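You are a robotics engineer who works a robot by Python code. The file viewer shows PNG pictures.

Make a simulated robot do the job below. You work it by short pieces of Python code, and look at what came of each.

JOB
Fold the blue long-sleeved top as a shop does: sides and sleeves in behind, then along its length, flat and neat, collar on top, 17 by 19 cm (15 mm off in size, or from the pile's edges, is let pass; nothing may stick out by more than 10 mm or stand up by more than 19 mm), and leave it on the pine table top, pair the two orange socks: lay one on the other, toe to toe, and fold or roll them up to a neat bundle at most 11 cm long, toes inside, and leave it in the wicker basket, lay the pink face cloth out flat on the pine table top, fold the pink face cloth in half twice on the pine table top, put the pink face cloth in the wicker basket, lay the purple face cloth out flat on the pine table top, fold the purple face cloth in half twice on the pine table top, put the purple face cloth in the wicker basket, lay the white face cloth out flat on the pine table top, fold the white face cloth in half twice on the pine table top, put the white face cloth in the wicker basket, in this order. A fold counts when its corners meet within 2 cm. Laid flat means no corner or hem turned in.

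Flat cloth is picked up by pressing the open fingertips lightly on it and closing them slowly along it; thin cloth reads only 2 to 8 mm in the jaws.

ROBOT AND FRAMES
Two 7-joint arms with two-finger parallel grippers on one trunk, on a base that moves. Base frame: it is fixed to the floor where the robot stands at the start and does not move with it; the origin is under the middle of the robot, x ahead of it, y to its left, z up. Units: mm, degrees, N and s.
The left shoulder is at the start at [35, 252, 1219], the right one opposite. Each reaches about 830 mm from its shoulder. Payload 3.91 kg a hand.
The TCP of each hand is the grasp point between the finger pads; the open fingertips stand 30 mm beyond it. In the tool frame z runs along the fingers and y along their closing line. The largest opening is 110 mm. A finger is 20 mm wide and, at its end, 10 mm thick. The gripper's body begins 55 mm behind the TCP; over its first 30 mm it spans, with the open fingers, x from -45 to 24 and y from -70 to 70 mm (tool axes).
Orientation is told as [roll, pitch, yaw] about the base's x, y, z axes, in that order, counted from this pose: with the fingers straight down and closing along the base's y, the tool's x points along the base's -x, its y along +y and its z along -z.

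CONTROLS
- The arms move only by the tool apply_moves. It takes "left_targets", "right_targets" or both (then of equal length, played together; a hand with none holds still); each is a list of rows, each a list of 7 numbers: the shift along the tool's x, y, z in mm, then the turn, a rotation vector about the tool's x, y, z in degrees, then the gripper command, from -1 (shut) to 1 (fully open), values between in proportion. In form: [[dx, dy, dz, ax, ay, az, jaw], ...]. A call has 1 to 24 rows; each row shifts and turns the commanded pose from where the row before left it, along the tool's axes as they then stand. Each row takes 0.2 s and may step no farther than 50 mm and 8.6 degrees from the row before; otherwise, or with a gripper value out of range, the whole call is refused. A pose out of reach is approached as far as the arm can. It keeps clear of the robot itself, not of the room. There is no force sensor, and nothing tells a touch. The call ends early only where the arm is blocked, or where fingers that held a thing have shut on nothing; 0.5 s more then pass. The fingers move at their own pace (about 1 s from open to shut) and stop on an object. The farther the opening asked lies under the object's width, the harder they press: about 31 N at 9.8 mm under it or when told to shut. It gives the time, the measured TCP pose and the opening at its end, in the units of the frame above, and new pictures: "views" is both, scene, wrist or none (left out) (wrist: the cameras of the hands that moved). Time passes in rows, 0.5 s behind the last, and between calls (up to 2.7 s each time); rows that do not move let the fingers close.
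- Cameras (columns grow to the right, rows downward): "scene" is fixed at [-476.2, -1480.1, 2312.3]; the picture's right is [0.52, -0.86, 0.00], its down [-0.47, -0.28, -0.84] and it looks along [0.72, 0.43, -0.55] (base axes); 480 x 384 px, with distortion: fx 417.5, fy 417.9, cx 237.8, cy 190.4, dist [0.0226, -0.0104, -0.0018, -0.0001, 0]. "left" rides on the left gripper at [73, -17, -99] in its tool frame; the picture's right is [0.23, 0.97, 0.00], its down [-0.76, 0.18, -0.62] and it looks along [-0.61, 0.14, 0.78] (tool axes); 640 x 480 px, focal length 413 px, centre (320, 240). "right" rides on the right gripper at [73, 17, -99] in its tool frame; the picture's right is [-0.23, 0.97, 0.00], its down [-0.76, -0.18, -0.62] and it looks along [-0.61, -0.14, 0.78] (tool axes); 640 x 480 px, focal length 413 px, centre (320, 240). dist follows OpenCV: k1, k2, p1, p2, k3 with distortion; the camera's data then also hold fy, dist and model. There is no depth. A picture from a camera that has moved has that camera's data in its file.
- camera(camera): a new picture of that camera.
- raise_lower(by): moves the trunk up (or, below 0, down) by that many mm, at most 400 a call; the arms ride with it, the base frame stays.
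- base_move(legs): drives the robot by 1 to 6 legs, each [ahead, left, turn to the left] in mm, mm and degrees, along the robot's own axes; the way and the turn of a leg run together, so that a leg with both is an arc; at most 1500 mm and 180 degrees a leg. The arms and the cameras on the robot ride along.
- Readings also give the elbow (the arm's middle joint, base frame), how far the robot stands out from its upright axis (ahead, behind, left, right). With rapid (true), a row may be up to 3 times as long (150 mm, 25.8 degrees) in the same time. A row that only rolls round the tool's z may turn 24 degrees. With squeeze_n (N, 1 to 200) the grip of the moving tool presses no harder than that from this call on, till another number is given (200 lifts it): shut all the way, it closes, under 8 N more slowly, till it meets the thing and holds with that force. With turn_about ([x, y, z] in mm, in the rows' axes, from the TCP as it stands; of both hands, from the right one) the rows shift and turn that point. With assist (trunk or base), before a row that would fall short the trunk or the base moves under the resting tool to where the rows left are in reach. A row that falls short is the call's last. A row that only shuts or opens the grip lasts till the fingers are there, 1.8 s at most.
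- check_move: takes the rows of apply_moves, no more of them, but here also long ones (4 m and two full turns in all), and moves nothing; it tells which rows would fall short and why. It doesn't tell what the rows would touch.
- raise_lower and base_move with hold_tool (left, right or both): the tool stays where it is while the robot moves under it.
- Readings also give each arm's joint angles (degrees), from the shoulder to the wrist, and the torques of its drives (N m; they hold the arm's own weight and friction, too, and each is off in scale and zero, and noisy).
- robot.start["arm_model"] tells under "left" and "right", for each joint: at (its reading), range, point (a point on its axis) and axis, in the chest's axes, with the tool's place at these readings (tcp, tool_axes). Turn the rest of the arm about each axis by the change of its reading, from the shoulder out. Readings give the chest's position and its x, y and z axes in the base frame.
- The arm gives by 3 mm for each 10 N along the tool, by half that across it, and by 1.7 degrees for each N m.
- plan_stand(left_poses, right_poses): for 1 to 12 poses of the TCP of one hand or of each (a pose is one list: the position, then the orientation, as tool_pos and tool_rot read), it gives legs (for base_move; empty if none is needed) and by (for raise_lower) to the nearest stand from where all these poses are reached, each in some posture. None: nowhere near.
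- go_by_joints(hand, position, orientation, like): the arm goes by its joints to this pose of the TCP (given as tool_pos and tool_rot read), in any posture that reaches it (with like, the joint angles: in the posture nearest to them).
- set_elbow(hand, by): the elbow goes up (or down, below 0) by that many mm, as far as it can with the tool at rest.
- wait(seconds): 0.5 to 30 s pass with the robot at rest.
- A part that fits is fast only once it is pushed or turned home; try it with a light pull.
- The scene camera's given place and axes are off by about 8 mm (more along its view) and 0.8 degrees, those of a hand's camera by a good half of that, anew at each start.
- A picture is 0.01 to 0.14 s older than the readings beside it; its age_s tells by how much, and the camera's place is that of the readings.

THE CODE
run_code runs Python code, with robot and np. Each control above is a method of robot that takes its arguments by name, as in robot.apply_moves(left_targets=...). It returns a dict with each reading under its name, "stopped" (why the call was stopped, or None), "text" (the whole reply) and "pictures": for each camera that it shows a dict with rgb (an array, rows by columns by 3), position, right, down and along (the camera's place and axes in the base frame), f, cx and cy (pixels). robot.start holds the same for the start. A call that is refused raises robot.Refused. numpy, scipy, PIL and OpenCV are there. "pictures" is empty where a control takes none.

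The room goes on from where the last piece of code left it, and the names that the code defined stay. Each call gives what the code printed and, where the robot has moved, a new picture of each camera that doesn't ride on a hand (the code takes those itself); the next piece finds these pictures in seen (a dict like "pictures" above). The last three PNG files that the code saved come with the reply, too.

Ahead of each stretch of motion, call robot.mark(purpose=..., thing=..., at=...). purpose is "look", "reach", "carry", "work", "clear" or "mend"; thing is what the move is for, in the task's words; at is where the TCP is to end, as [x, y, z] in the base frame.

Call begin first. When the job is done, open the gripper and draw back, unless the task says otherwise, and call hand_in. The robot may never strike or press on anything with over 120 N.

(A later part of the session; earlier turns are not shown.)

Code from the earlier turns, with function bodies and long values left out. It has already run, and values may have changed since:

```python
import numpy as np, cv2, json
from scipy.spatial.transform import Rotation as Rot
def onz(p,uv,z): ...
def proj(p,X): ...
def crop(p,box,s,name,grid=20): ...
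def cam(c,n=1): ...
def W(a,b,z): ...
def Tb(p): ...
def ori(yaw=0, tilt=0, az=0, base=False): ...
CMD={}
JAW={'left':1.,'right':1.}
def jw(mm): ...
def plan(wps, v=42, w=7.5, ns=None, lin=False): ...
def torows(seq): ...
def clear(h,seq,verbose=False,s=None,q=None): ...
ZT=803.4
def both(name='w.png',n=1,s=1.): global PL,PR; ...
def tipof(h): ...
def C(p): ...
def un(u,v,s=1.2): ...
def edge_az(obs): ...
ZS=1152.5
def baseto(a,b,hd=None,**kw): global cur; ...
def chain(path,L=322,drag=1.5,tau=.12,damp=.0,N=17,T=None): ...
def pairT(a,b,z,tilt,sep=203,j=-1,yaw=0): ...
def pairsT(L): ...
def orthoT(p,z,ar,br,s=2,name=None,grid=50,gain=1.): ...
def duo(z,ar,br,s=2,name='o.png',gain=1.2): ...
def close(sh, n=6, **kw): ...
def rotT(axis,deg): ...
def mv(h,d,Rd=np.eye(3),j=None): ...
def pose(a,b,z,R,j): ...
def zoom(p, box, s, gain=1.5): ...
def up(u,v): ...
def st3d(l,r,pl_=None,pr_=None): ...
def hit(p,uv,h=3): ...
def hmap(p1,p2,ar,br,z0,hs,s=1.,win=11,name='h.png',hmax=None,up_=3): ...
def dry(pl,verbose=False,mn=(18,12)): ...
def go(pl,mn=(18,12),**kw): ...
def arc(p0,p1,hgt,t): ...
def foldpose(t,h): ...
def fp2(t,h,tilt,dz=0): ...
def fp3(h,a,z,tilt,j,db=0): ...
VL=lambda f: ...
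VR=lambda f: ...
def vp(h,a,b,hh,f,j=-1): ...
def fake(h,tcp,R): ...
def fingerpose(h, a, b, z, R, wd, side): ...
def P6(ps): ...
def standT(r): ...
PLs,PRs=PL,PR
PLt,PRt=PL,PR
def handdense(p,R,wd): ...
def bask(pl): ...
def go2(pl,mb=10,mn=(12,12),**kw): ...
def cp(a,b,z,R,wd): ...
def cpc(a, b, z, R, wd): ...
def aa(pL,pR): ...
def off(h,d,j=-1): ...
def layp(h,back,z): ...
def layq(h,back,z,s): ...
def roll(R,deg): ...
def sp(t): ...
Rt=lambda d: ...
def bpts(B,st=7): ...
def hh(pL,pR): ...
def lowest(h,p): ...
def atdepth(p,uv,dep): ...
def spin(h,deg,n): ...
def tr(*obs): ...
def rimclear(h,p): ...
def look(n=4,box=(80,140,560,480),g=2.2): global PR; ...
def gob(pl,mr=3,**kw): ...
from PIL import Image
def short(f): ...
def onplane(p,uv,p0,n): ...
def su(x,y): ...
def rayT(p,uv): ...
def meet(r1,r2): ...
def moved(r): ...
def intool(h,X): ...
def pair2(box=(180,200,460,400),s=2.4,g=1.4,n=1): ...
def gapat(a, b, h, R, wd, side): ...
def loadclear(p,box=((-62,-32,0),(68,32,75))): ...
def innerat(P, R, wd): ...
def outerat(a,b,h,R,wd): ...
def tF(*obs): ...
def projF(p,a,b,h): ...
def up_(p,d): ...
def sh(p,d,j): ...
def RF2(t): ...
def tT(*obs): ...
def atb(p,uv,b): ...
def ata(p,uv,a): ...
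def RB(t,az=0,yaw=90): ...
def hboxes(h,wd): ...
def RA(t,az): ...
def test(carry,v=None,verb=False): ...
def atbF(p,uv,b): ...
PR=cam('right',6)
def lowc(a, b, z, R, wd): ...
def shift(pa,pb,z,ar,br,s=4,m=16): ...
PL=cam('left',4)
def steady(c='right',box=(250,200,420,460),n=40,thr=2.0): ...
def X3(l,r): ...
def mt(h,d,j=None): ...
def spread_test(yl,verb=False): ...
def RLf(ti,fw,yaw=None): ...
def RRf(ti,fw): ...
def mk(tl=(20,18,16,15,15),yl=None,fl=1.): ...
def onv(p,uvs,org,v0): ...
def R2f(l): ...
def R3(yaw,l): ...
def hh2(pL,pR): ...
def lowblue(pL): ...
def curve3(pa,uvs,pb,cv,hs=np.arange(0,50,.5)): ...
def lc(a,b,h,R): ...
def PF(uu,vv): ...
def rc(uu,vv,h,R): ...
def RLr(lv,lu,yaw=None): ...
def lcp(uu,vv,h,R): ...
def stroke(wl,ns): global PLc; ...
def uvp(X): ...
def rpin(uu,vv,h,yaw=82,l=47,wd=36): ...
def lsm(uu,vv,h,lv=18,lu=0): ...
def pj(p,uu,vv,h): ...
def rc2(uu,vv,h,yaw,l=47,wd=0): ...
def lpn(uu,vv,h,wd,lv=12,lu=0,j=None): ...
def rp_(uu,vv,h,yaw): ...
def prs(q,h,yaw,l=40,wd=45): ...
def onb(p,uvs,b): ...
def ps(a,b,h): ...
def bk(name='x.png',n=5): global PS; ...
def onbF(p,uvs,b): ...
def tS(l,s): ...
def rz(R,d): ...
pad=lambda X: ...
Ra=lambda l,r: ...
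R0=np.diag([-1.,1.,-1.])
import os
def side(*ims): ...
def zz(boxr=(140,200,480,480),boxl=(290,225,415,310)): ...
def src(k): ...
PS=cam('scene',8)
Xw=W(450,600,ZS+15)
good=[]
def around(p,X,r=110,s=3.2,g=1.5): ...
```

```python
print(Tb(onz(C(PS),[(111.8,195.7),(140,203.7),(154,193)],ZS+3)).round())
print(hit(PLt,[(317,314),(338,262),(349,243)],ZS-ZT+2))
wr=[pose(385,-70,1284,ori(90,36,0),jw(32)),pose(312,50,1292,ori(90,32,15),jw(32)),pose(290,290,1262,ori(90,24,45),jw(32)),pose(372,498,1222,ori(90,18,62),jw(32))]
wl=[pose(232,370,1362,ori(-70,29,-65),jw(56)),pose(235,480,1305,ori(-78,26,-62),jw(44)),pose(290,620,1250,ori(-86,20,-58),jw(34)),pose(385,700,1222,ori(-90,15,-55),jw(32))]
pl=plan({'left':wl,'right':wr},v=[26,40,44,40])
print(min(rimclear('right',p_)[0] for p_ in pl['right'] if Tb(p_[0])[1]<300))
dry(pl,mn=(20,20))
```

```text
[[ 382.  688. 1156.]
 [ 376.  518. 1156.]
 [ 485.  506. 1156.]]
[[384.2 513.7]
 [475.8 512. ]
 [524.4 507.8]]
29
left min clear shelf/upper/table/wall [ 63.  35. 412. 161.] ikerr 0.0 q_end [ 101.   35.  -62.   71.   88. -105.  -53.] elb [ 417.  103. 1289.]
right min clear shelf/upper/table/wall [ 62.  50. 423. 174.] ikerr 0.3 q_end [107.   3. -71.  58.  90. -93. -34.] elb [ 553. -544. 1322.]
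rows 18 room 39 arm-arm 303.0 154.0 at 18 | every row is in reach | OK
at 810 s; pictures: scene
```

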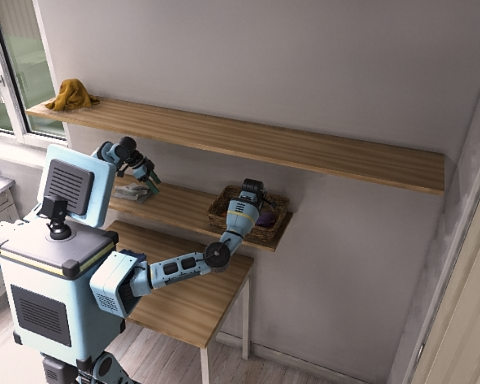

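```python
robot.mark(purpose='reach',thing='white face cloth',at=list(cpc(392,526,ZS,ori(90,14,70),32)[0]))
go(pl,mn=(20,20)); both('w.png',4,1.4)
duo(ZS+4,(330,600),(460,760),2.6,gain=1.1)
```

```text
left min clear shelf/upper/table/wall [ 63.  35. 412. 161.] ikerr 0.0 q_end [ 101.   35.  -62.   71.   88. -105.  -53.] elb [ 417.  103. 1289.]
right min clear shelf/upper/table/wall [ 62.  50. 423. 174.] ikerr 0.3 q_end [107.   3. -71.  58.  90. -93. -34.] elb [ 553. -544. 1322.]
rows 18 room 39 arm-arm 303.0 154.0 at 18 | every row is in reach | OK
t 815.1 stopped None
  left tip(T) [ 384.3  701.4 1223.7] dev [-0.8  1.4  1.7] 0.4 w 31.2 elb(T) [ 113.  880. 1291.] q [101, 35, -63, 71, 88, -104, -52] tq [22.1, -1.4, 6.7, 2.0, -0.0, 0.1, 0.1]
  right tip(T) [ 371.7  496.9 1224.1] dev [-0.3 -1.   2.1] 0.2 w 31.5 elb(T) [ 153.  217. 1324.] q [107, 3, -72, 58, 90, -93, -34] tq [22.9, 1.6, 7.0, 0.8, 0.0, 0.3, -0.0]
at 815 s; pictures: scene, w.png, o.png
```

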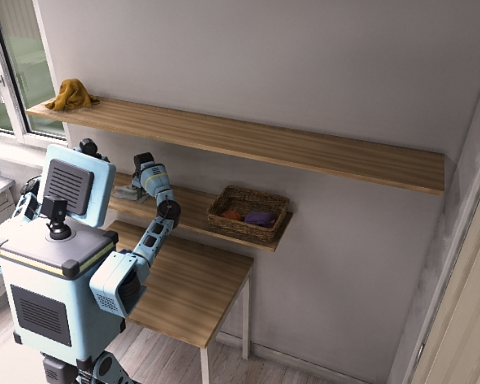

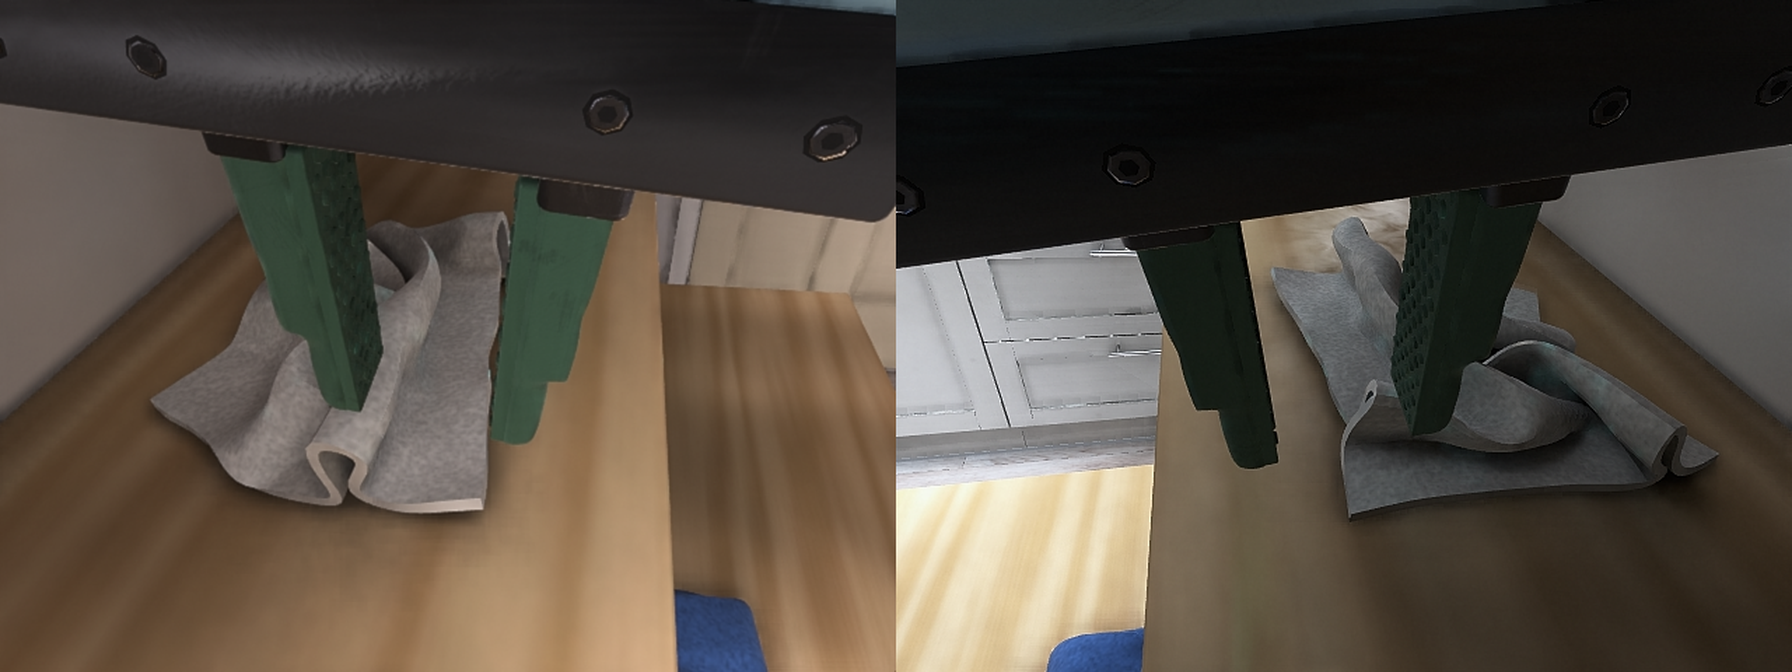

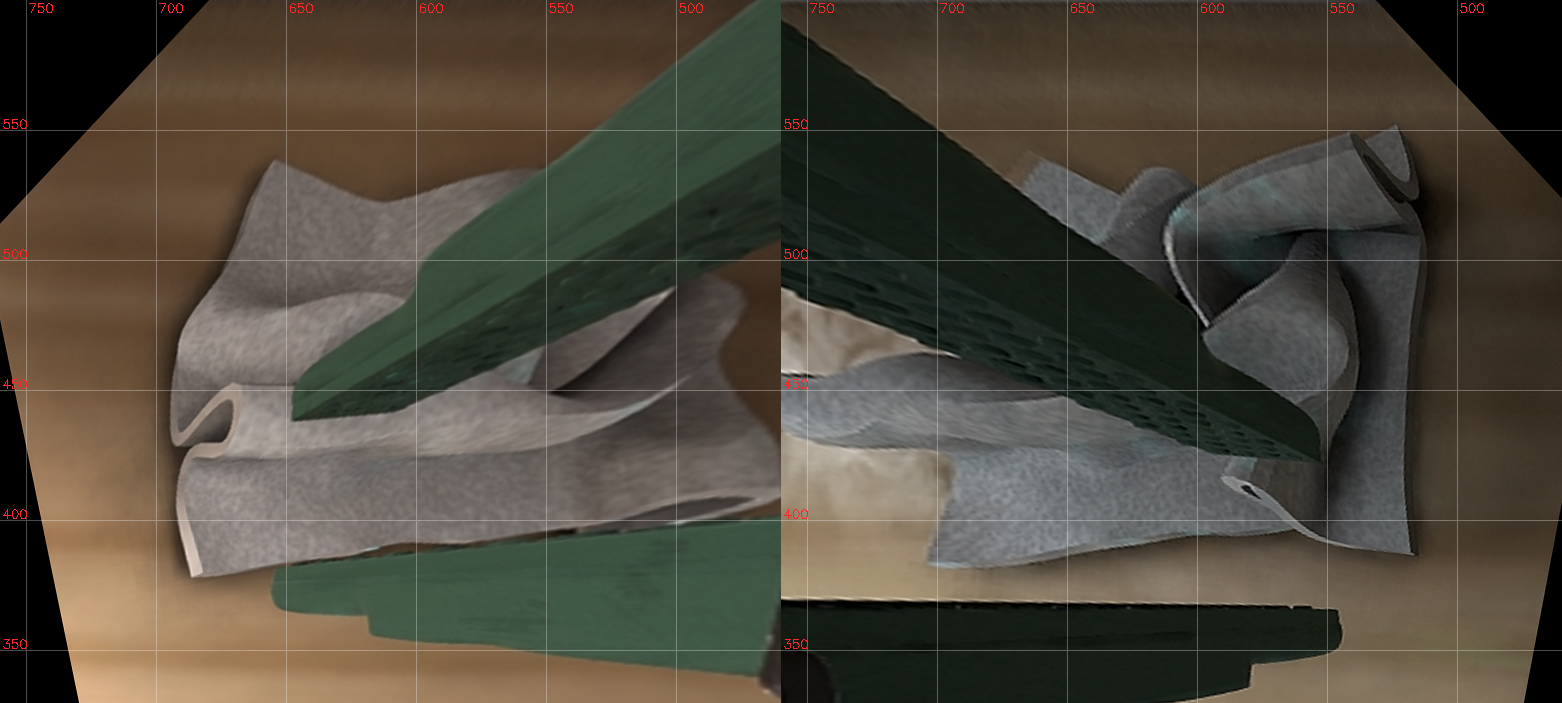

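```python
print('FL',tT((PL,(345,358)),(PR,(268.5,191))))
print('ridge',tT((PL,(241,316)),(PR,(325,156))))
print('pleat top',tT((PL,(359,152)),(PR,(341,272))))
print(hit(PR,[(325,368),(320,330),(360,357),(440,347)],ZS-ZT+4).tolist())
print(hit(PL,[(345,358),(348,310),(349,270),(300,361),(262,357)],ZS-ZT+5).tolist())
Image.fromarray(side(zoom(PL,(200,240,400,390),4.5,1.3),zoom(PR,(270,240,470,390),4.5,2.2))).save('x.png')
```

```text
FL (array([379.3, 688.3, 360.5]), [2.2, 2.2])
ridge (array([424.7, 692.6, 387.4]), [2.9, 2.9])
pleat top (array([395.9, 541. , 393.4]), [2.0, 2.0])
[[387.8, 517.3], [391.0, 542.2], [407.3, 521.1], [452.7, 520.7]]
[[378.4, 684.1], [382.8, 653.3], [388.2, 621.3], [399.6, 689.6], [419.1, 690.6]]
at 815 s; pictures: x.png
```

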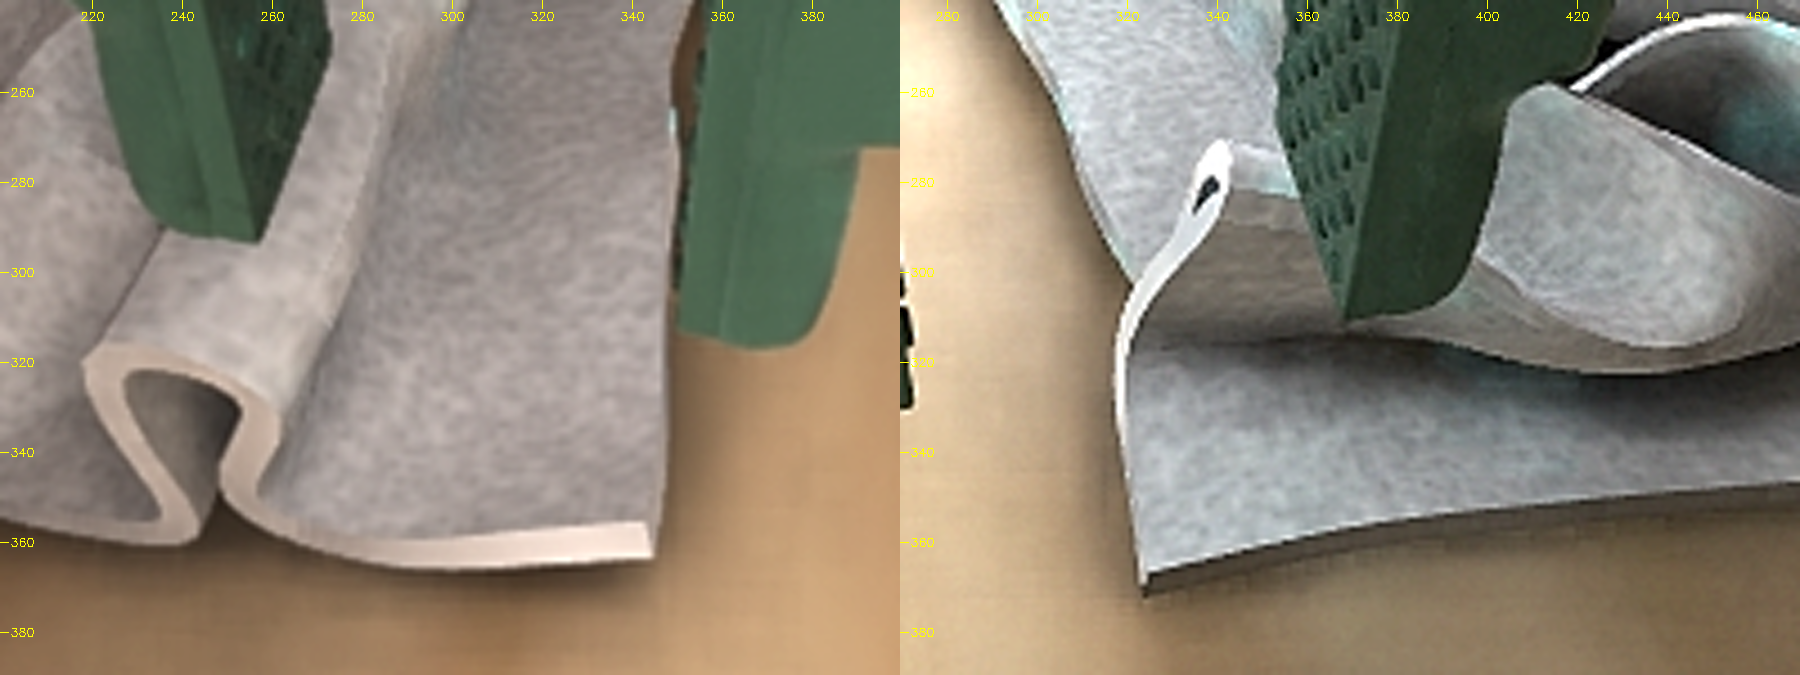

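```python
RLw=ori(-82,12,-74);RRw=ori(83,13,70)
gL=cpc(386.5,675,ZS-0.8,RLw,32);gR=cpc(398,533.5,ZS-0.8,RRw,32)
pl=plan({'left':[up_(gL,(-4,6,30)),up_(gL,(-1,0,9)),gL],'right':[up_(gR,(-6,-12,30)),up_(gR,(0,-2,9)),gR]},ns=[2,2,2])
print(hh(gL,gR))
go(pl,mn=(12,12)); both('w.png',2)
Image.fromarray(side(zoom(PL,(170,200,450,400),3.2,1.4),zoom(PR,(190,200,470,400),3.2,2.2))).save('x.png')
```

```text
74
left min clear shelf/upper/table/wall [  0.  63. 395. 146.] ikerr 0.2 q_end [  95.   32.  -65.   70.   87. -102.  -44.] elb [ 429.   89. 1260.]
right min clear shelf/upper/table/wall [  0.  67. 421. 137.] ikerr 0.3 q_end [105. -11. -76.  32.  89. -91. -39.] elb [ 530. -464. 1306.]
rows 6 room 76 arm-arm 154.0 71.0 at 6 | every row is in reach | OK
t 816.9 stopped None
  left tip(T) [ 385.8  676.4 1157.3] dev [-1.   1.3  3. ] 0.6 w 31.2 elb(T) [ 123.  865. 1261.] q [95, 32, -64, 70, 87, -102, -44] tq [20.2, -0.0, 5.7, 2.5, 0.0, -0.1, 0.1]
  right tip(T) [ 397.6  532.3 1157.2] dev [-0.4 -1.2  2.2] 0.2 w 31.5 elb(T) [ 143.  301. 1305.] q [104, -11, -74, 32, 88, -92, -39] tq [22.8, 2.2, 4.4, 1.8, 0.0, 0.2, 0.0]
at 817 s; pictures: scene, w.png, x.png
```

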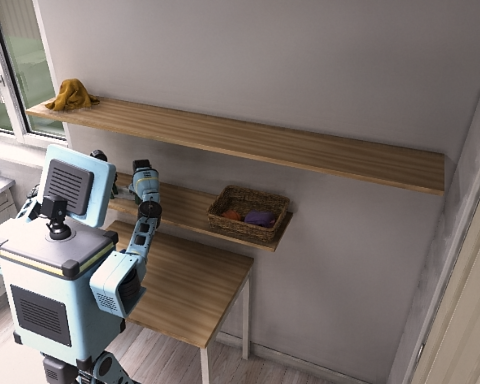

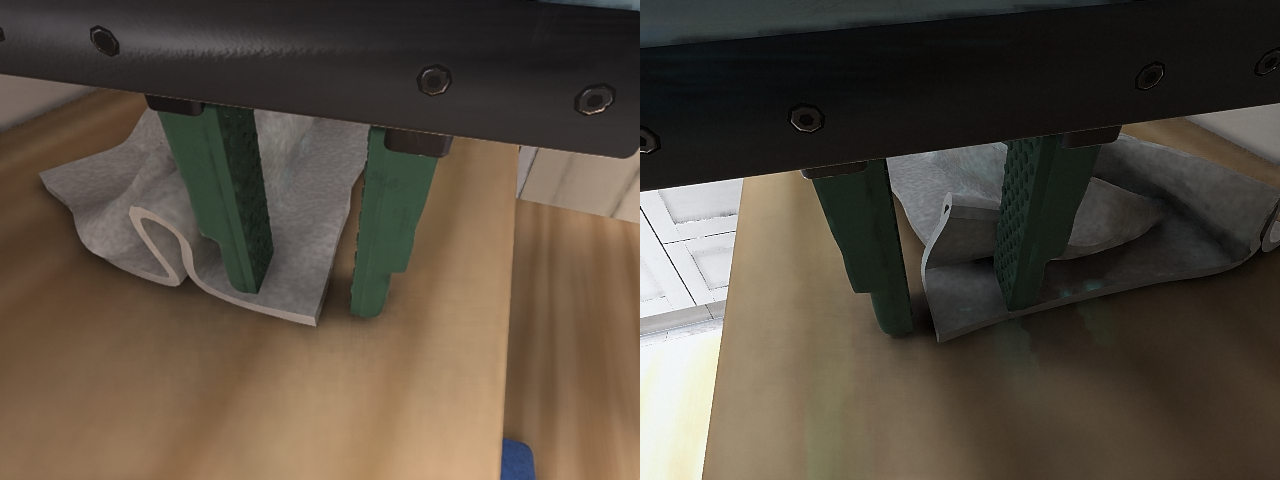

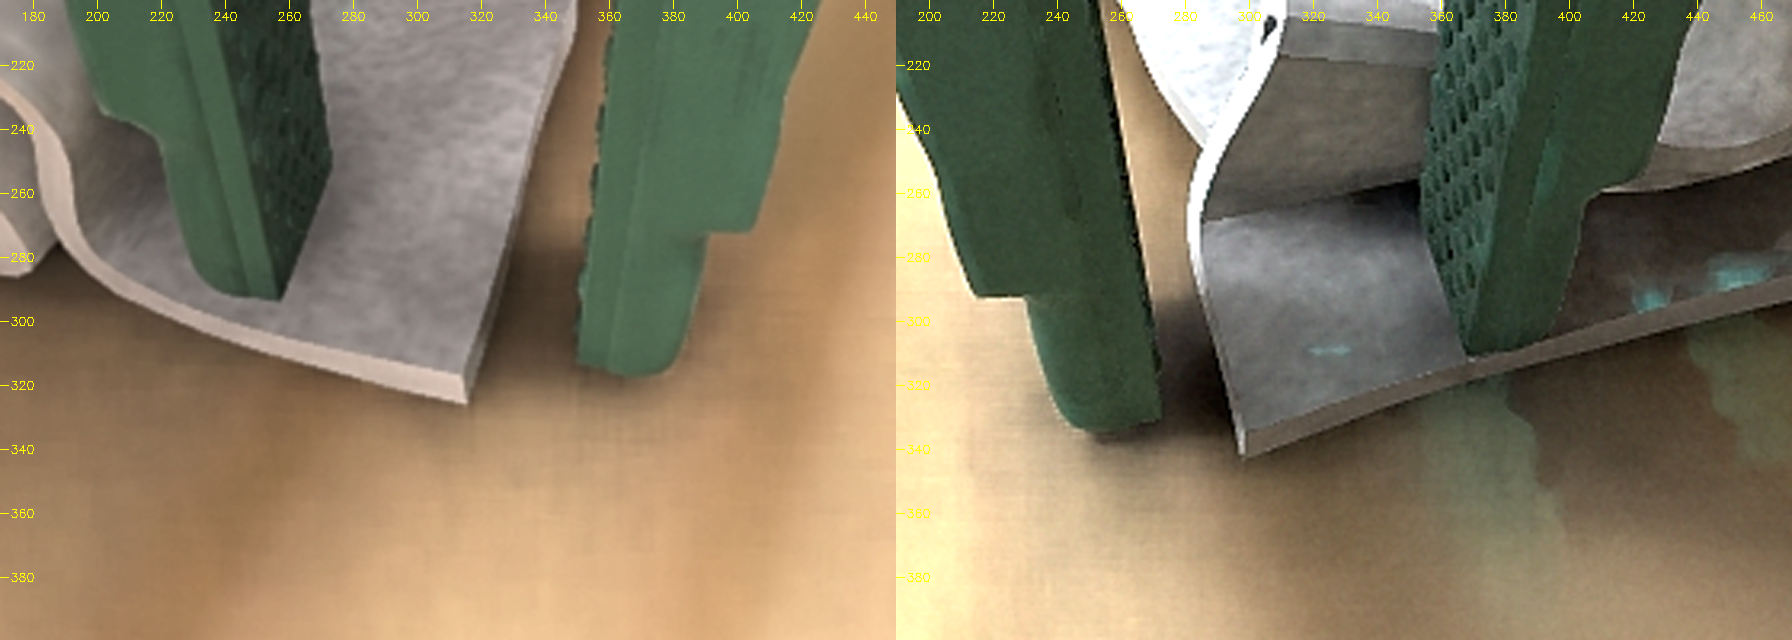

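```python
dL=np.array([np.cos(np.radians(8)),np.sin(np.radians(8)),0]);dR=np.array([np.cos(np.radians(-7)),np.sin(np.radians(-7)),0])
close({'left':13*dL+[0,0,-0.3],'right':13*dR+[0,0,-1.0]},7); both('w.png',2)
Image.fromarray(side(zoom(PL,(170,200,450,400),3.2,1.4),zoom(PR,(190,200,470,400),3.2,2.2))).save('x.png')
```

```text
t 818.9 stopped None
  left tip(T) [ 398.1  678.  1157.8] dev [-1.6  1.2  3.7] 0.7 w 3.3 elb(T) [ 127.  856. 1267.] q [97, 30, -66, 66, 87, -101, -46] tq [20.0, 0.0, 5.4, 1.8, -0.1, 0.2, 0.1]
  right tip(T) [ 408.6  531.  1157.5] dev [-2.3 -1.1  3.5] 0.3 w 4.5 elb(T) [ 131.  332. 1312.] q [106, -17, -74, 19, 87, -91, -46] tq [21.4, 2.3, 2.6, 1.9, -0.1, 0.3, -0.1]
at 819 s; pictures: scene, w.png, x.png
```

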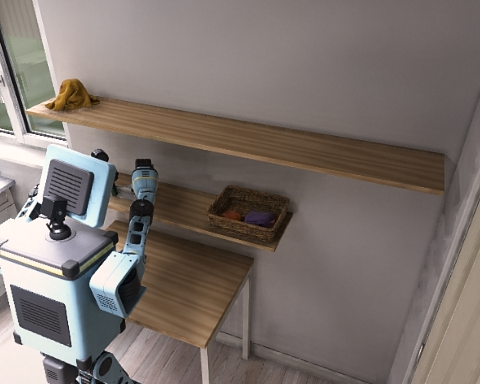

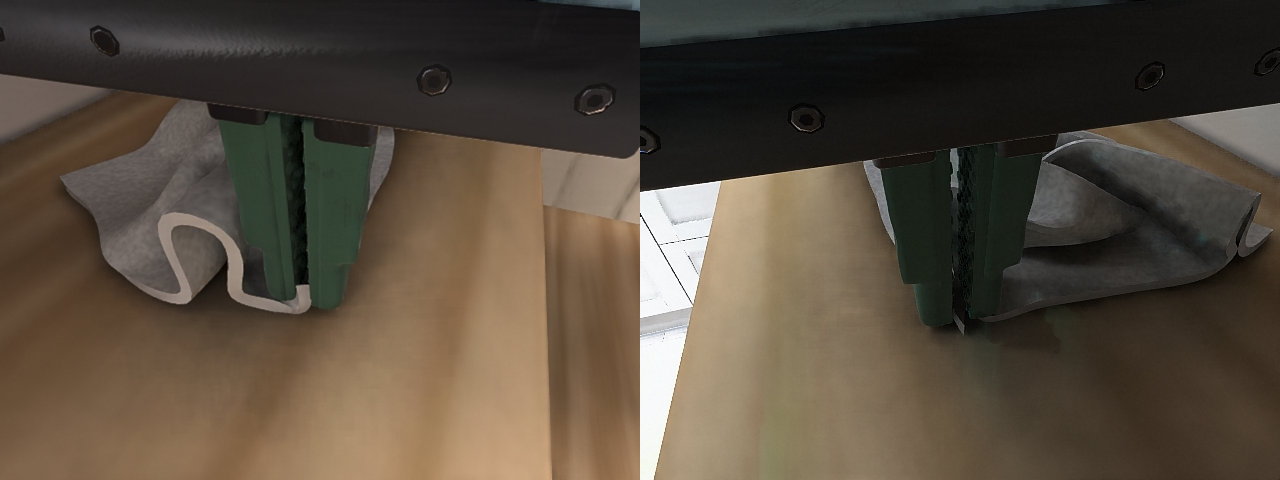

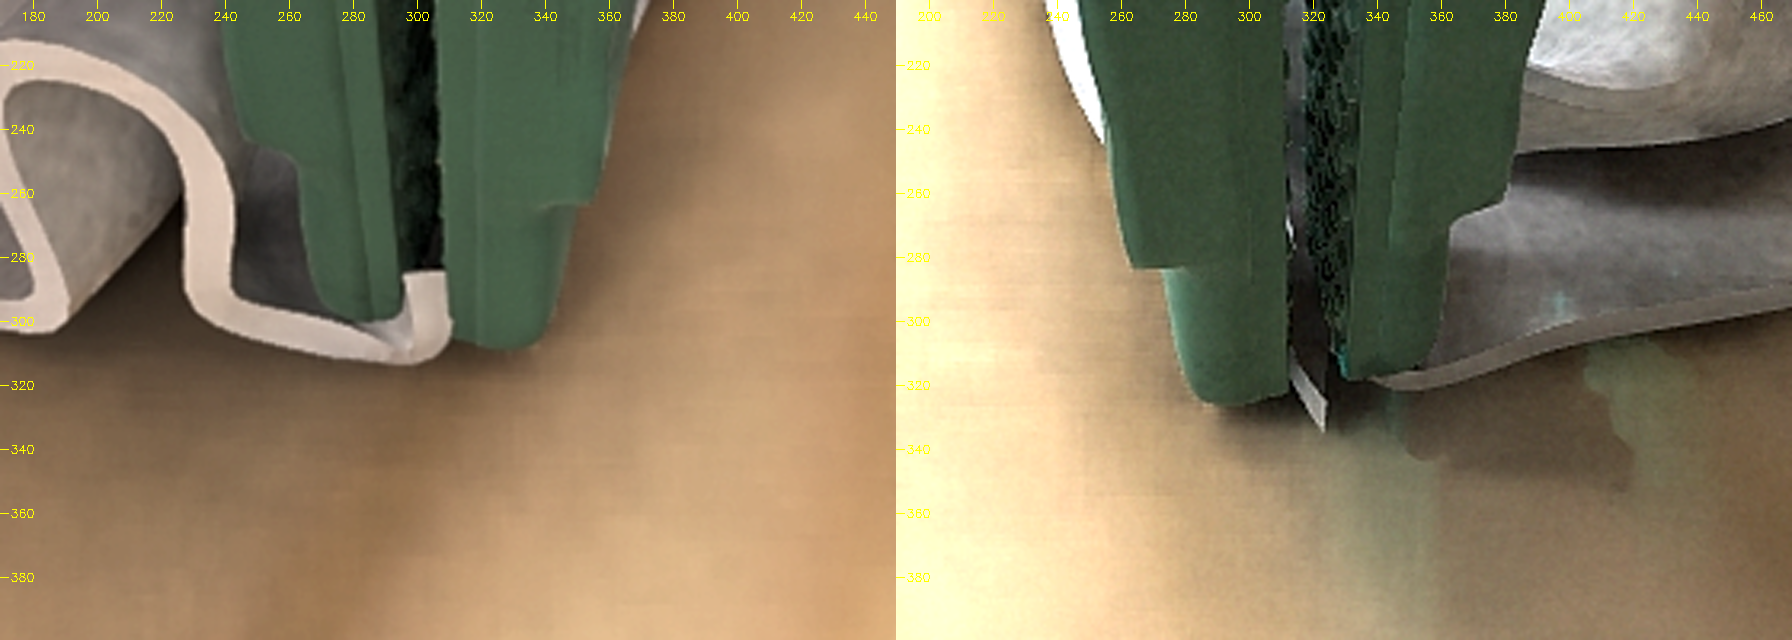

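```python
tL=Tb(tipof('left'));tR=Tb(tipof('right'));print(tL,tR)
RL1=ori(-86,16,-60);RR1=ori(86,17,55)
wl=[pose(394,677,ZS+22,RLw,-1),pose(368,678,ZS+58,RL1,-1)]
wr=[pose(404,529,ZS+22,RRw,-1),pose(372,512,ZS+58,RR1,-1)]
robot.mark(purpose='carry',thing='white face cloth',at=list(pose(84,146,ZT+245,ori(90,30,100),-1)[0]))
pl=plan({'left':wl,'right':wr},v=[14,20])
go(pl,mn=(12,12)); both('w.png',2)
Image.fromarray(side(zoom(PL,(150,200,470,440),2.8,1.4),zoom(PR,(170,200,490,440),2.8,2.2))).save('x.png')
```

```text
[ 399.37  676.81 1154.07] [ 410.9   531.92 1154.02]
left min clear shelf/upper/table/wall [  0.  76. 401. 133.] ikerr 0.1 q_end [  99.   36.  -63.   77.   90. -103.  -44.] elb [ 412.  108. 1281.]
right min clear shelf/upper/table/wall [  0.  77. 424. 124.] ikerr 0.3 q_end [106.   1. -72.  57.  87. -93. -29.] elb [ 550. -531. 1318.]
rows 5 room 76 arm-arm 74.0 75.0 at 0 | every row is in reach | OK
t 820.5 stopped None
  left tip(T) [ 368.2  680.  1211.3] dev [0.1 1.9 0.9] 0.6 w 3.0 elb(T) [ 112.  885. 1279.] q [99, 36, -62, 77, 90, -103, -43] tq [21.9, -1.3, 7.1, 1.7, 0.1, 0.1, 0.0]
  right tip(T) [ 371.5  511.6 1212.9] dev [-0.4 -0.5  2.4] 0.3 w 3.0 elb(T) [ 153.  228. 1326.] q [108, 1, -75, 57, 90, -91, -28] tq [22.9, 1.6, 7.4, 0.4, -0.0, 0.2, -0.0]
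at 821 s; pictures: scene, w.png, x.png
```

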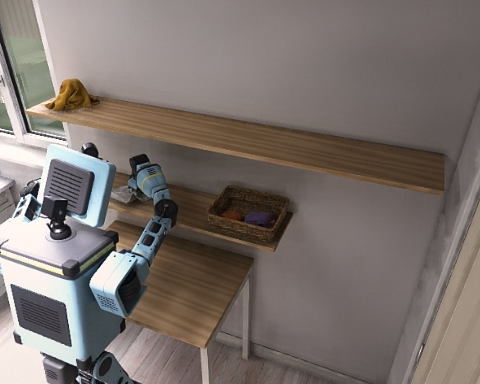

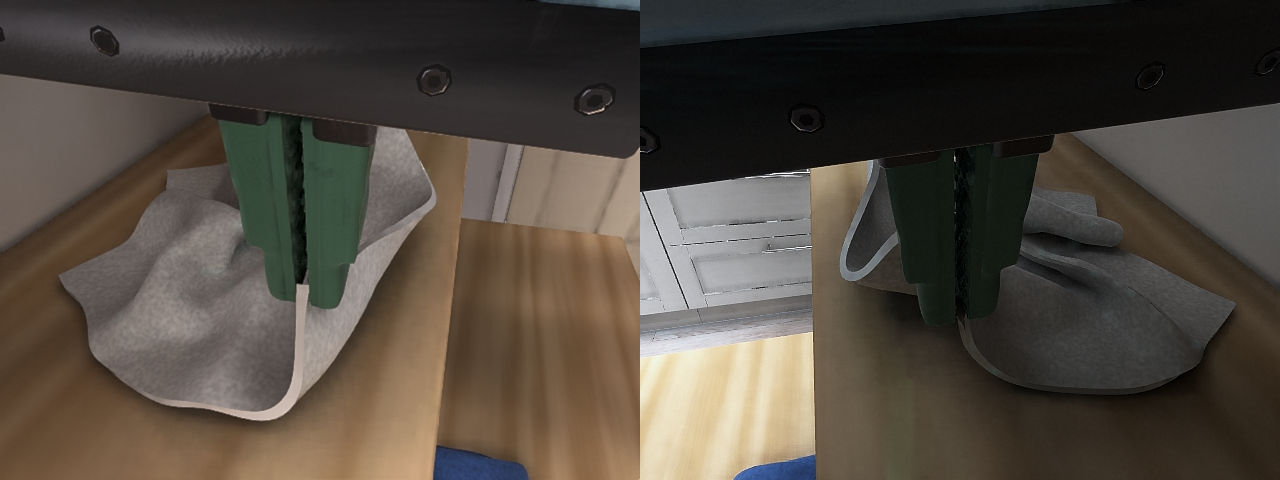

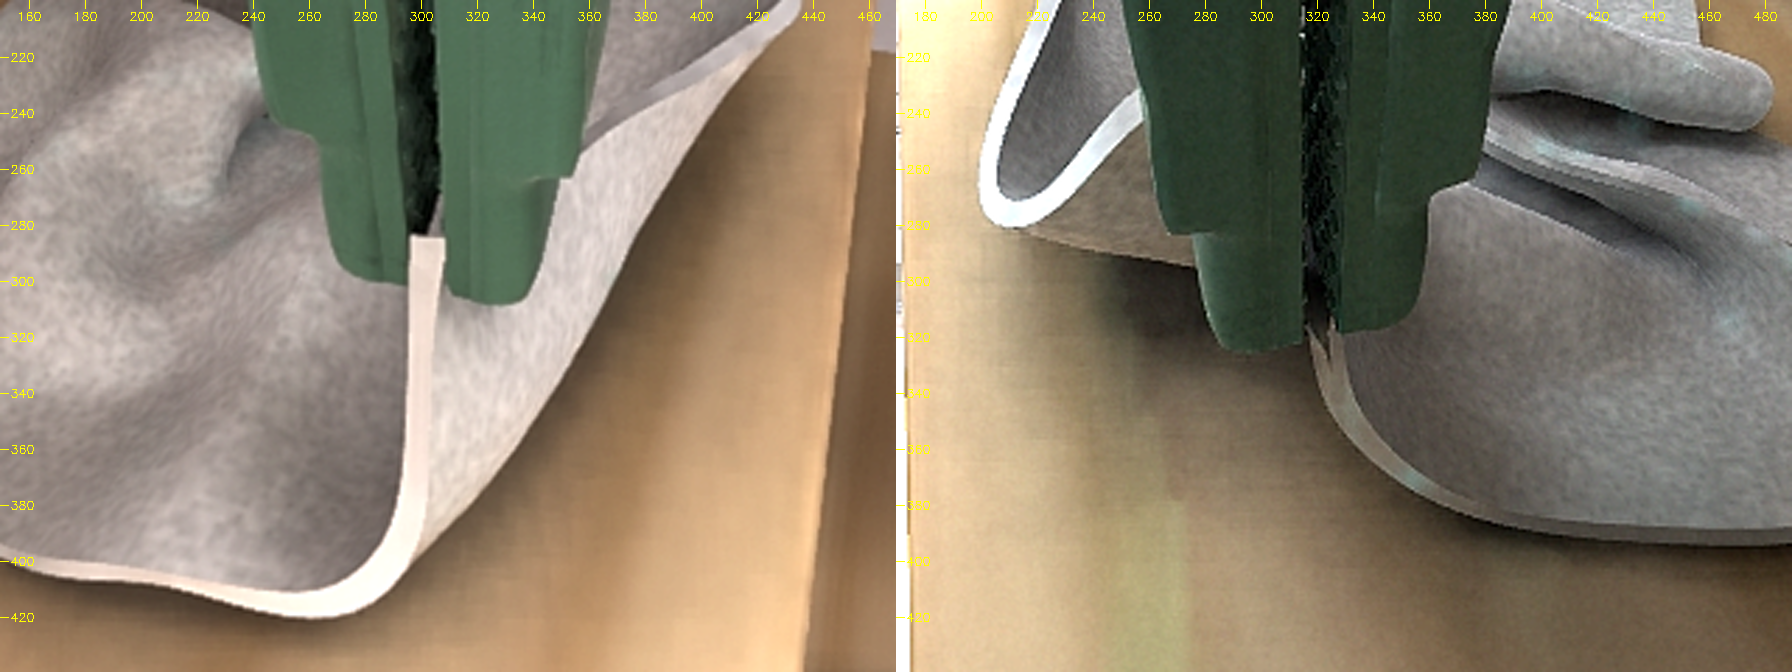

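```python
th=0;u=np.array([1.,0]);v=np.array([0,1.]);U=np.r_[u,0];V=np.r_[v,0]
def RLf(ti,fw,yaw=None): return rotT((-v[0],-v[1],0),fw)@ori(th-90 if yaw is None else yaw,ti,th-90)
def chk(h,ps):
    out=[]
    for p_ in ps:
        seq=[(CMD[h][0],CMD[h][1],JAW[h]),p_]
        pl_=plan({h:[p_]},ns=[12]);
        try: t=robot.check_move(**{h+'_targets':torows(pl_[h])})['text']
        except robot.Refused as e: t=str(e)
        out.append(t[:150])
    return out
for a_ in (95,110,125):
    for ti in (15,25):
        p_=pose(a_,360,ZT+16,RLf(ti,28),-1); print('L',a_,ti,Tb(p_[0]-230*p_[1][:,2]).round(),robot.plan_stand(left_poses=[list(p_[0])+list(Rot.from_matrix(p_[1]@R0.T).as_euler('xyz',degrees=True))]))
```

```text
L 95 15 [ -23.  427. 1041.] {'stopped': None, 'text': 'legs: []\nby: 0.0', 'legs': [], 'by': 0.0, 'pictures': {}}
L 95 25 [ -16.  470. 1027.] {'stopped': None, 'text': 'legs: []\nby: 0.0', 'legs': [], 'by': 0.0, 'pictures': {}}
L 110 15 [  -8.  427. 1041.] {'stopped': None, 'text': 'legs: []\nby: 0.0', 'legs': [], 'by': 0.0, 'pictures': {}}
L 110 25 [  -1.  470. 1027.] {'stopped': None, 'text': 'legs: []\nby: 0.0', 'legs': [], 'by': 0.0, 'pictures': {}}
L 125 15 [   7.  427. 1041.] {'stopped': None, 'text': 'legs: []\nby: 0.0', 'legs': [], 'by': 0.0, 'pictures': {}}
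L 125 25 [  14.  470. 1027.] {'stopped': None, 'text': 'legs: []\nby: 0.0', 'legs': [], 'by': 0.0, 'pictures': {}}
at 821 s; pictures: scene
```

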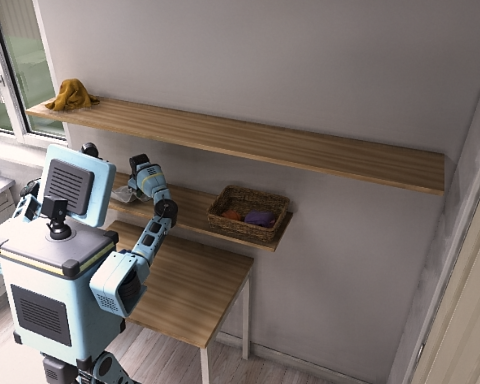

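```python
wl=[pose(300,672,1244,ori(-88,18,-55),-1),pose(205,640,1280,ori(-90,18,-60),-1),pose(135,560,1270,ori(-90,20,-85),-1),pose(85,440,1170,ori(-90,24,-105),-1),pose(44,366,ZT+262,ori(-90,26,-112),-1)]
wr=[pose(300,480,1244,ori(88,18,55),-1),pose(205,436,1280,ori(90,18,60),-1),pose(135,352,1270,ori(90,20,85),-1),pose(85,230,1170,ori(90,24,105),-1),pose(44,154,ZT+262,ori(90,26,112),-1)]
path=[(56,238),(96,230),(128,204),(160,166),(194,122),(230,78),(266,40),(304,15)]
tl=[(26,-112),(26,-110),(26,-106),(28,-102),(30,-98),(31,-95),(31,-92),(30,-90)]
ll=[pose(a_,366,ZT+h_,ori(-90,t_,az_),-1) for (a_,h_),(t_,az_) in zip(path,tl)]
lr=[pose(a_,154,ZT+h_,ori(90,t_,-az_),-1) for (a_,h_),(t_,az_) in zip(path,tl)]
pl=plan({'left':wl+ll,'right':wr+lr},v=30)
dry(pl,mn=(12,12))
_=clear('left',pl['left'][::3],True);_=clear('right',pl['right'][::3],True)
```

```text
left min clear shelf/upper/table/wall [ 46.  58.  67. 175.] ikerr 0.2 q_end [ 66.   4. -82.  59.  81. -54. -43.] elb [ 442.  -67. 1087.]
right min clear shelf/upper/table/wall [ 46.  59.  67. 174.] ikerr 0.1 q_end [ 59.  48. -70.  68. 102. -65. -83.] elb [ 457. -802. 1114.]
rows 33 room 46 arm-arm 108.0 120.0 at 0 | every row is in reach | OK
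[ 364.  685. 1239.] [ 54.  76. 411. 175.   0.] [  99.   36.  -62.   77.   90. -103.  -44.] [ 112.  885. 1278.]
[ 293.  679. 1273.] [ 91.  59. 415. 251.   0.] [ 100.   43.  -58.   95.   96. -105.  -33.] [  87.  920. 1284.]
[ 215.  656. 1307.] [150.  92. 424. 327.   0.] [ 104.   45.  -55.  108.  105. -107.  -21.] [  77.  929. 1303.]
[ 154.  602. 1304.] [191. 136. 423. 383.   0.] [ 104.   40.  -53.  116.  113. -105.   -6.] [  93.  908. 1304.]
[ 118.  535. 1280.] [176. 164. 418. 414.   0.] [101.  31. -54. 120. 112. -99.   6.] [ 122.  864. 1293.]
[  96.  471. 1218.] [137. 205. 389. 397.   0.] [ 94.  23. -60. 123. 104. -92.  13.] [ 144.  818. 1254.]
[  67.  410. 1154.] [112. 264. 351. 388.   0.] [ 89.  14. -69. 124.  93. -86.  18.] [ 153.  768. 1217.]
[  52.  378. 1080.] [107. 326. 305. 394.   0.] [ 81.  11. -78. 122.  83. -80.  18.] [ 147.  747. 1170.]
[ 127.  379. 1039.] [103. 325. 267. 391.   0.] [ 79.  14. -79. 111.  80. -77.   3.] [ 141.  762. 1155.]
[182. 380. 970.] [ 66. 378. 194. 341.   0.] [ 72.  15. -82. 100.  76. -67. -10.] [ 126.  772. 1121.]
[237. 381. 901.] [ 46. 431. 121. 291.   0.] [ 67.  13. -83.  84.  75. -59. -24.] [ 115.  758. 1095.]
[304. 381. 844.] [ 65. 445.  67. 229.   0.] [ 66.   4. -81.  59.  80. -55. -43.] [ 113.  706. 1085.]
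left min clear shelf/upper/table/wall [ 46.  59.  67. 175.] ikerr 0.1 q_end [ 66.   4. -81.  59.  80. -55. -43.] elb [ 441.  -68. 1085.]
[ 367.  505. 1239.] [ 53.  77. 425. 174.   0.] [108.   1. -75.  58.  90. -91. -29.] [ 153.  229. 1325.]
[ 293.  471. 1273.] [ 91.  59. 427. 251.   0.] [109.  13. -72.  82.  94. -95. -16.] [ 148.  161. 1334.]
[ 215.  438. 1307.] [150.  92. 427. 327.   0.] [112.  21. -67.  99. 101. -99.  -7.] [ 134.  116. 1349.]
[ 154.  375. 1304.] [191. 136. 427. 383.   0.] [109.  33. -61. 114. 111. -99.  -2.] [ 111.   49. 1331.]
[ 118.  304. 1280.] [210. 164. 422. 414.   0.] [103.  48. -55. 124. 120. -98.  -5.] [  66.  -21. 1297.]
[  96.  238. 1218.] [177. 205. 397. 427.   0.] [ 90.  65. -52. 132. 121. -95. -17.] [ -10.  -83. 1255.]
[  67.  175. 1154.] [175. 264. 382. 450.   0.] [ 77.  84. -54. 136. 121. -88. -35.] [-113. -120. 1255.]
[  52.  142. 1080.] [175. 326. 305. 460.   0.] [ 67.  93. -62. 136. 114. -78. -50.] [-159. -125. 1266.]
[ 127.  141. 1039.] [103. 325. 267. 391.   0.] [ 65.  81. -64. 123. 107. -77. -52.] [-101. -116. 1227.]
[182. 140. 970.] [ 66. 378. 194. 341.   0.] [ 60.  73. -67. 109. 104. -70. -62.] [ -67. -101. 1191.]
[237. 139. 901.] [ 46. 427. 121. 291.   0.] [ 57.  62. -69.  91. 103. -65. -73.] [ -29.  -73. 1150.]
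[304. 139. 844.] [ 72. 454.  67. 229.   0.] [ 59.  48. -69.  68. 101. -65. -83.] [  21.  -22. 1114.]
right min clear shelf/upper/table/wall [ 46.  59.  67. 174.] ikerr 0.2 q_end [ 59.  48. -69.  68. 101. -65. -83.] elb [ 457. -801. 1114.]
at 821 s; pictures: scene
```

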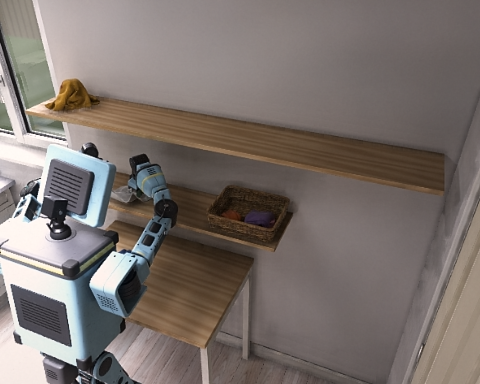

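```python
wl[-1]=pose(44,366,ZT+272,ori(-90,26,-112),-1);wr[-1]=pose(44,154,ZT+272,ori(90,26,112),-1)
pl=plan({'left':wl,'right':wr},v=[26,28,32,34,28])
robot.mark(purpose='carry',thing='white face cloth',at=list(wr[-1][0]))
go(pl,mn=(12,12))
both('w.png',1,1.4)
```

```text
left min clear shelf/upper/table/wall [ 54.  58. 322. 175.] ikerr 0.0 q_end [ 84.  10. -76. 123.  86. -81.  20.] elb [ 474.  -25. 1187.]
right min clear shelf/upper/table/wall [ 53.  58. 327. 174.] ikerr 0.0 q_end [ 70.  94. -60. 137. 117. -81. -48.] elb [ 290. -931. 1270.]
rows 21 room 58 arm-arm 108.0 118.0 at 0 | every row is in reach | OK
t 825.3 stopped None
  left tip(T) [  45.7  365.7 1075.6] dev [ 1.4 -0.3  0.2] 0.7 w 2.7 elb(T) [ 156.  750. 1230.] q [92, 12, -82, 122, 89, -72, 21] tq [16.1, -0.8, 8.0, 1.6, 0.1, 0.4, 0.0]
  right tip(T) [  43.5  153.5 1077.1] dev [-0.6 -0.4  1.7] 0.5 w 2.7 elb(T) [-165. -125. 1271.] q [69, 94, -59, 137, 117, -81, -48] tq [7.2, 6.4, 6.9, 0.1, 0.4, -0.0, 0.1]
at 826 s; pictures: scene, w.png
```

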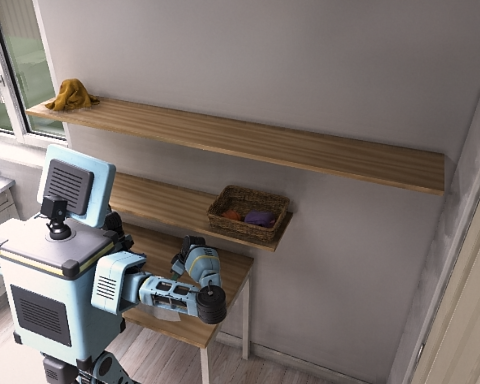

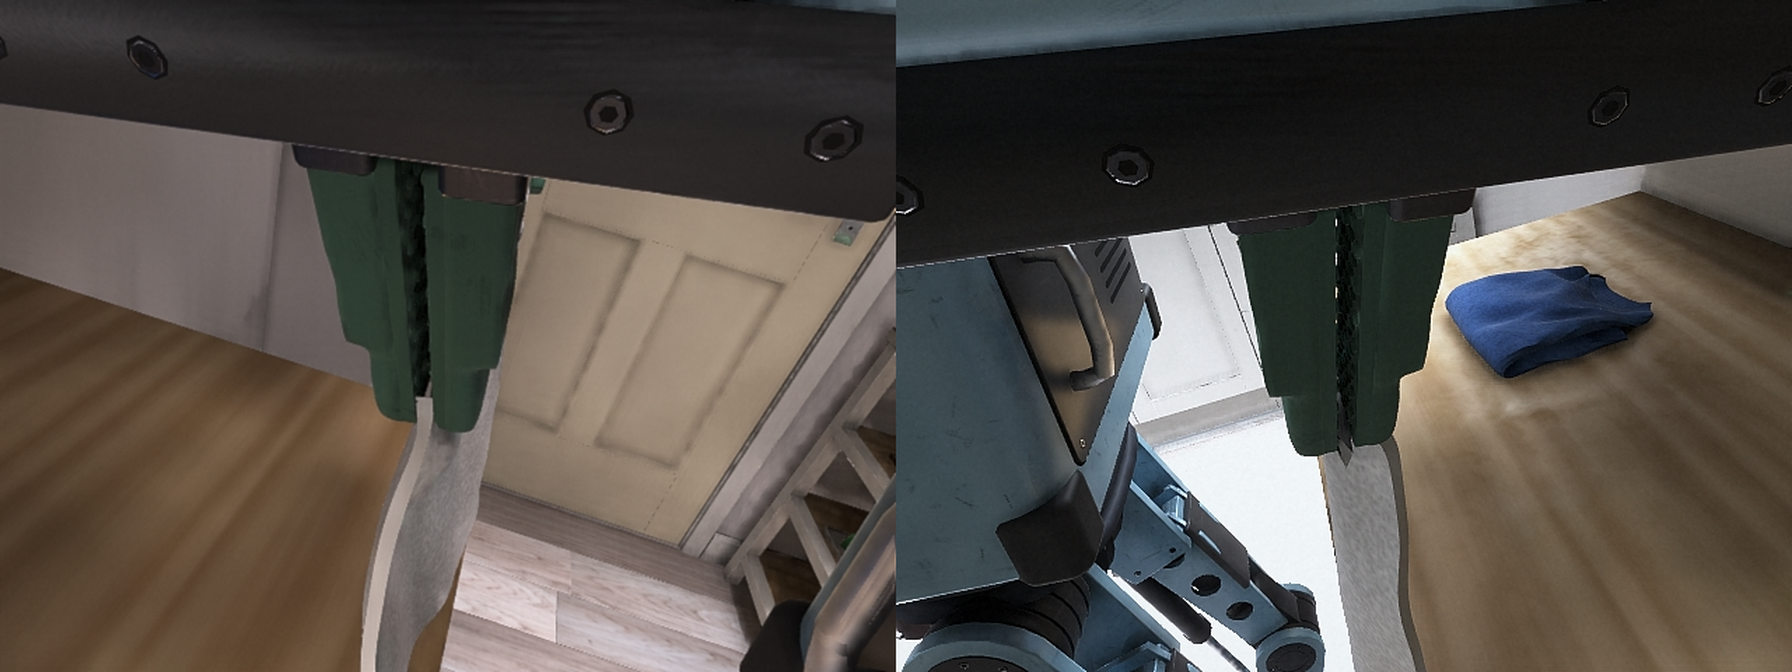

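```python
steady(box=(250,330,450,480),n=30)
both('w.png',1,1.4)
PS=cam('scene',8);Sx=dict(PS);Sx['rgb']=np.clip(PS['rgb']*1.6,0,255).astype(np.uint8);crop(Sx,(120,240,220,340),9,'s.png',10)
```

```text
pics 14 d 0.0
at 830 s; pictures: w.png, s.png
```

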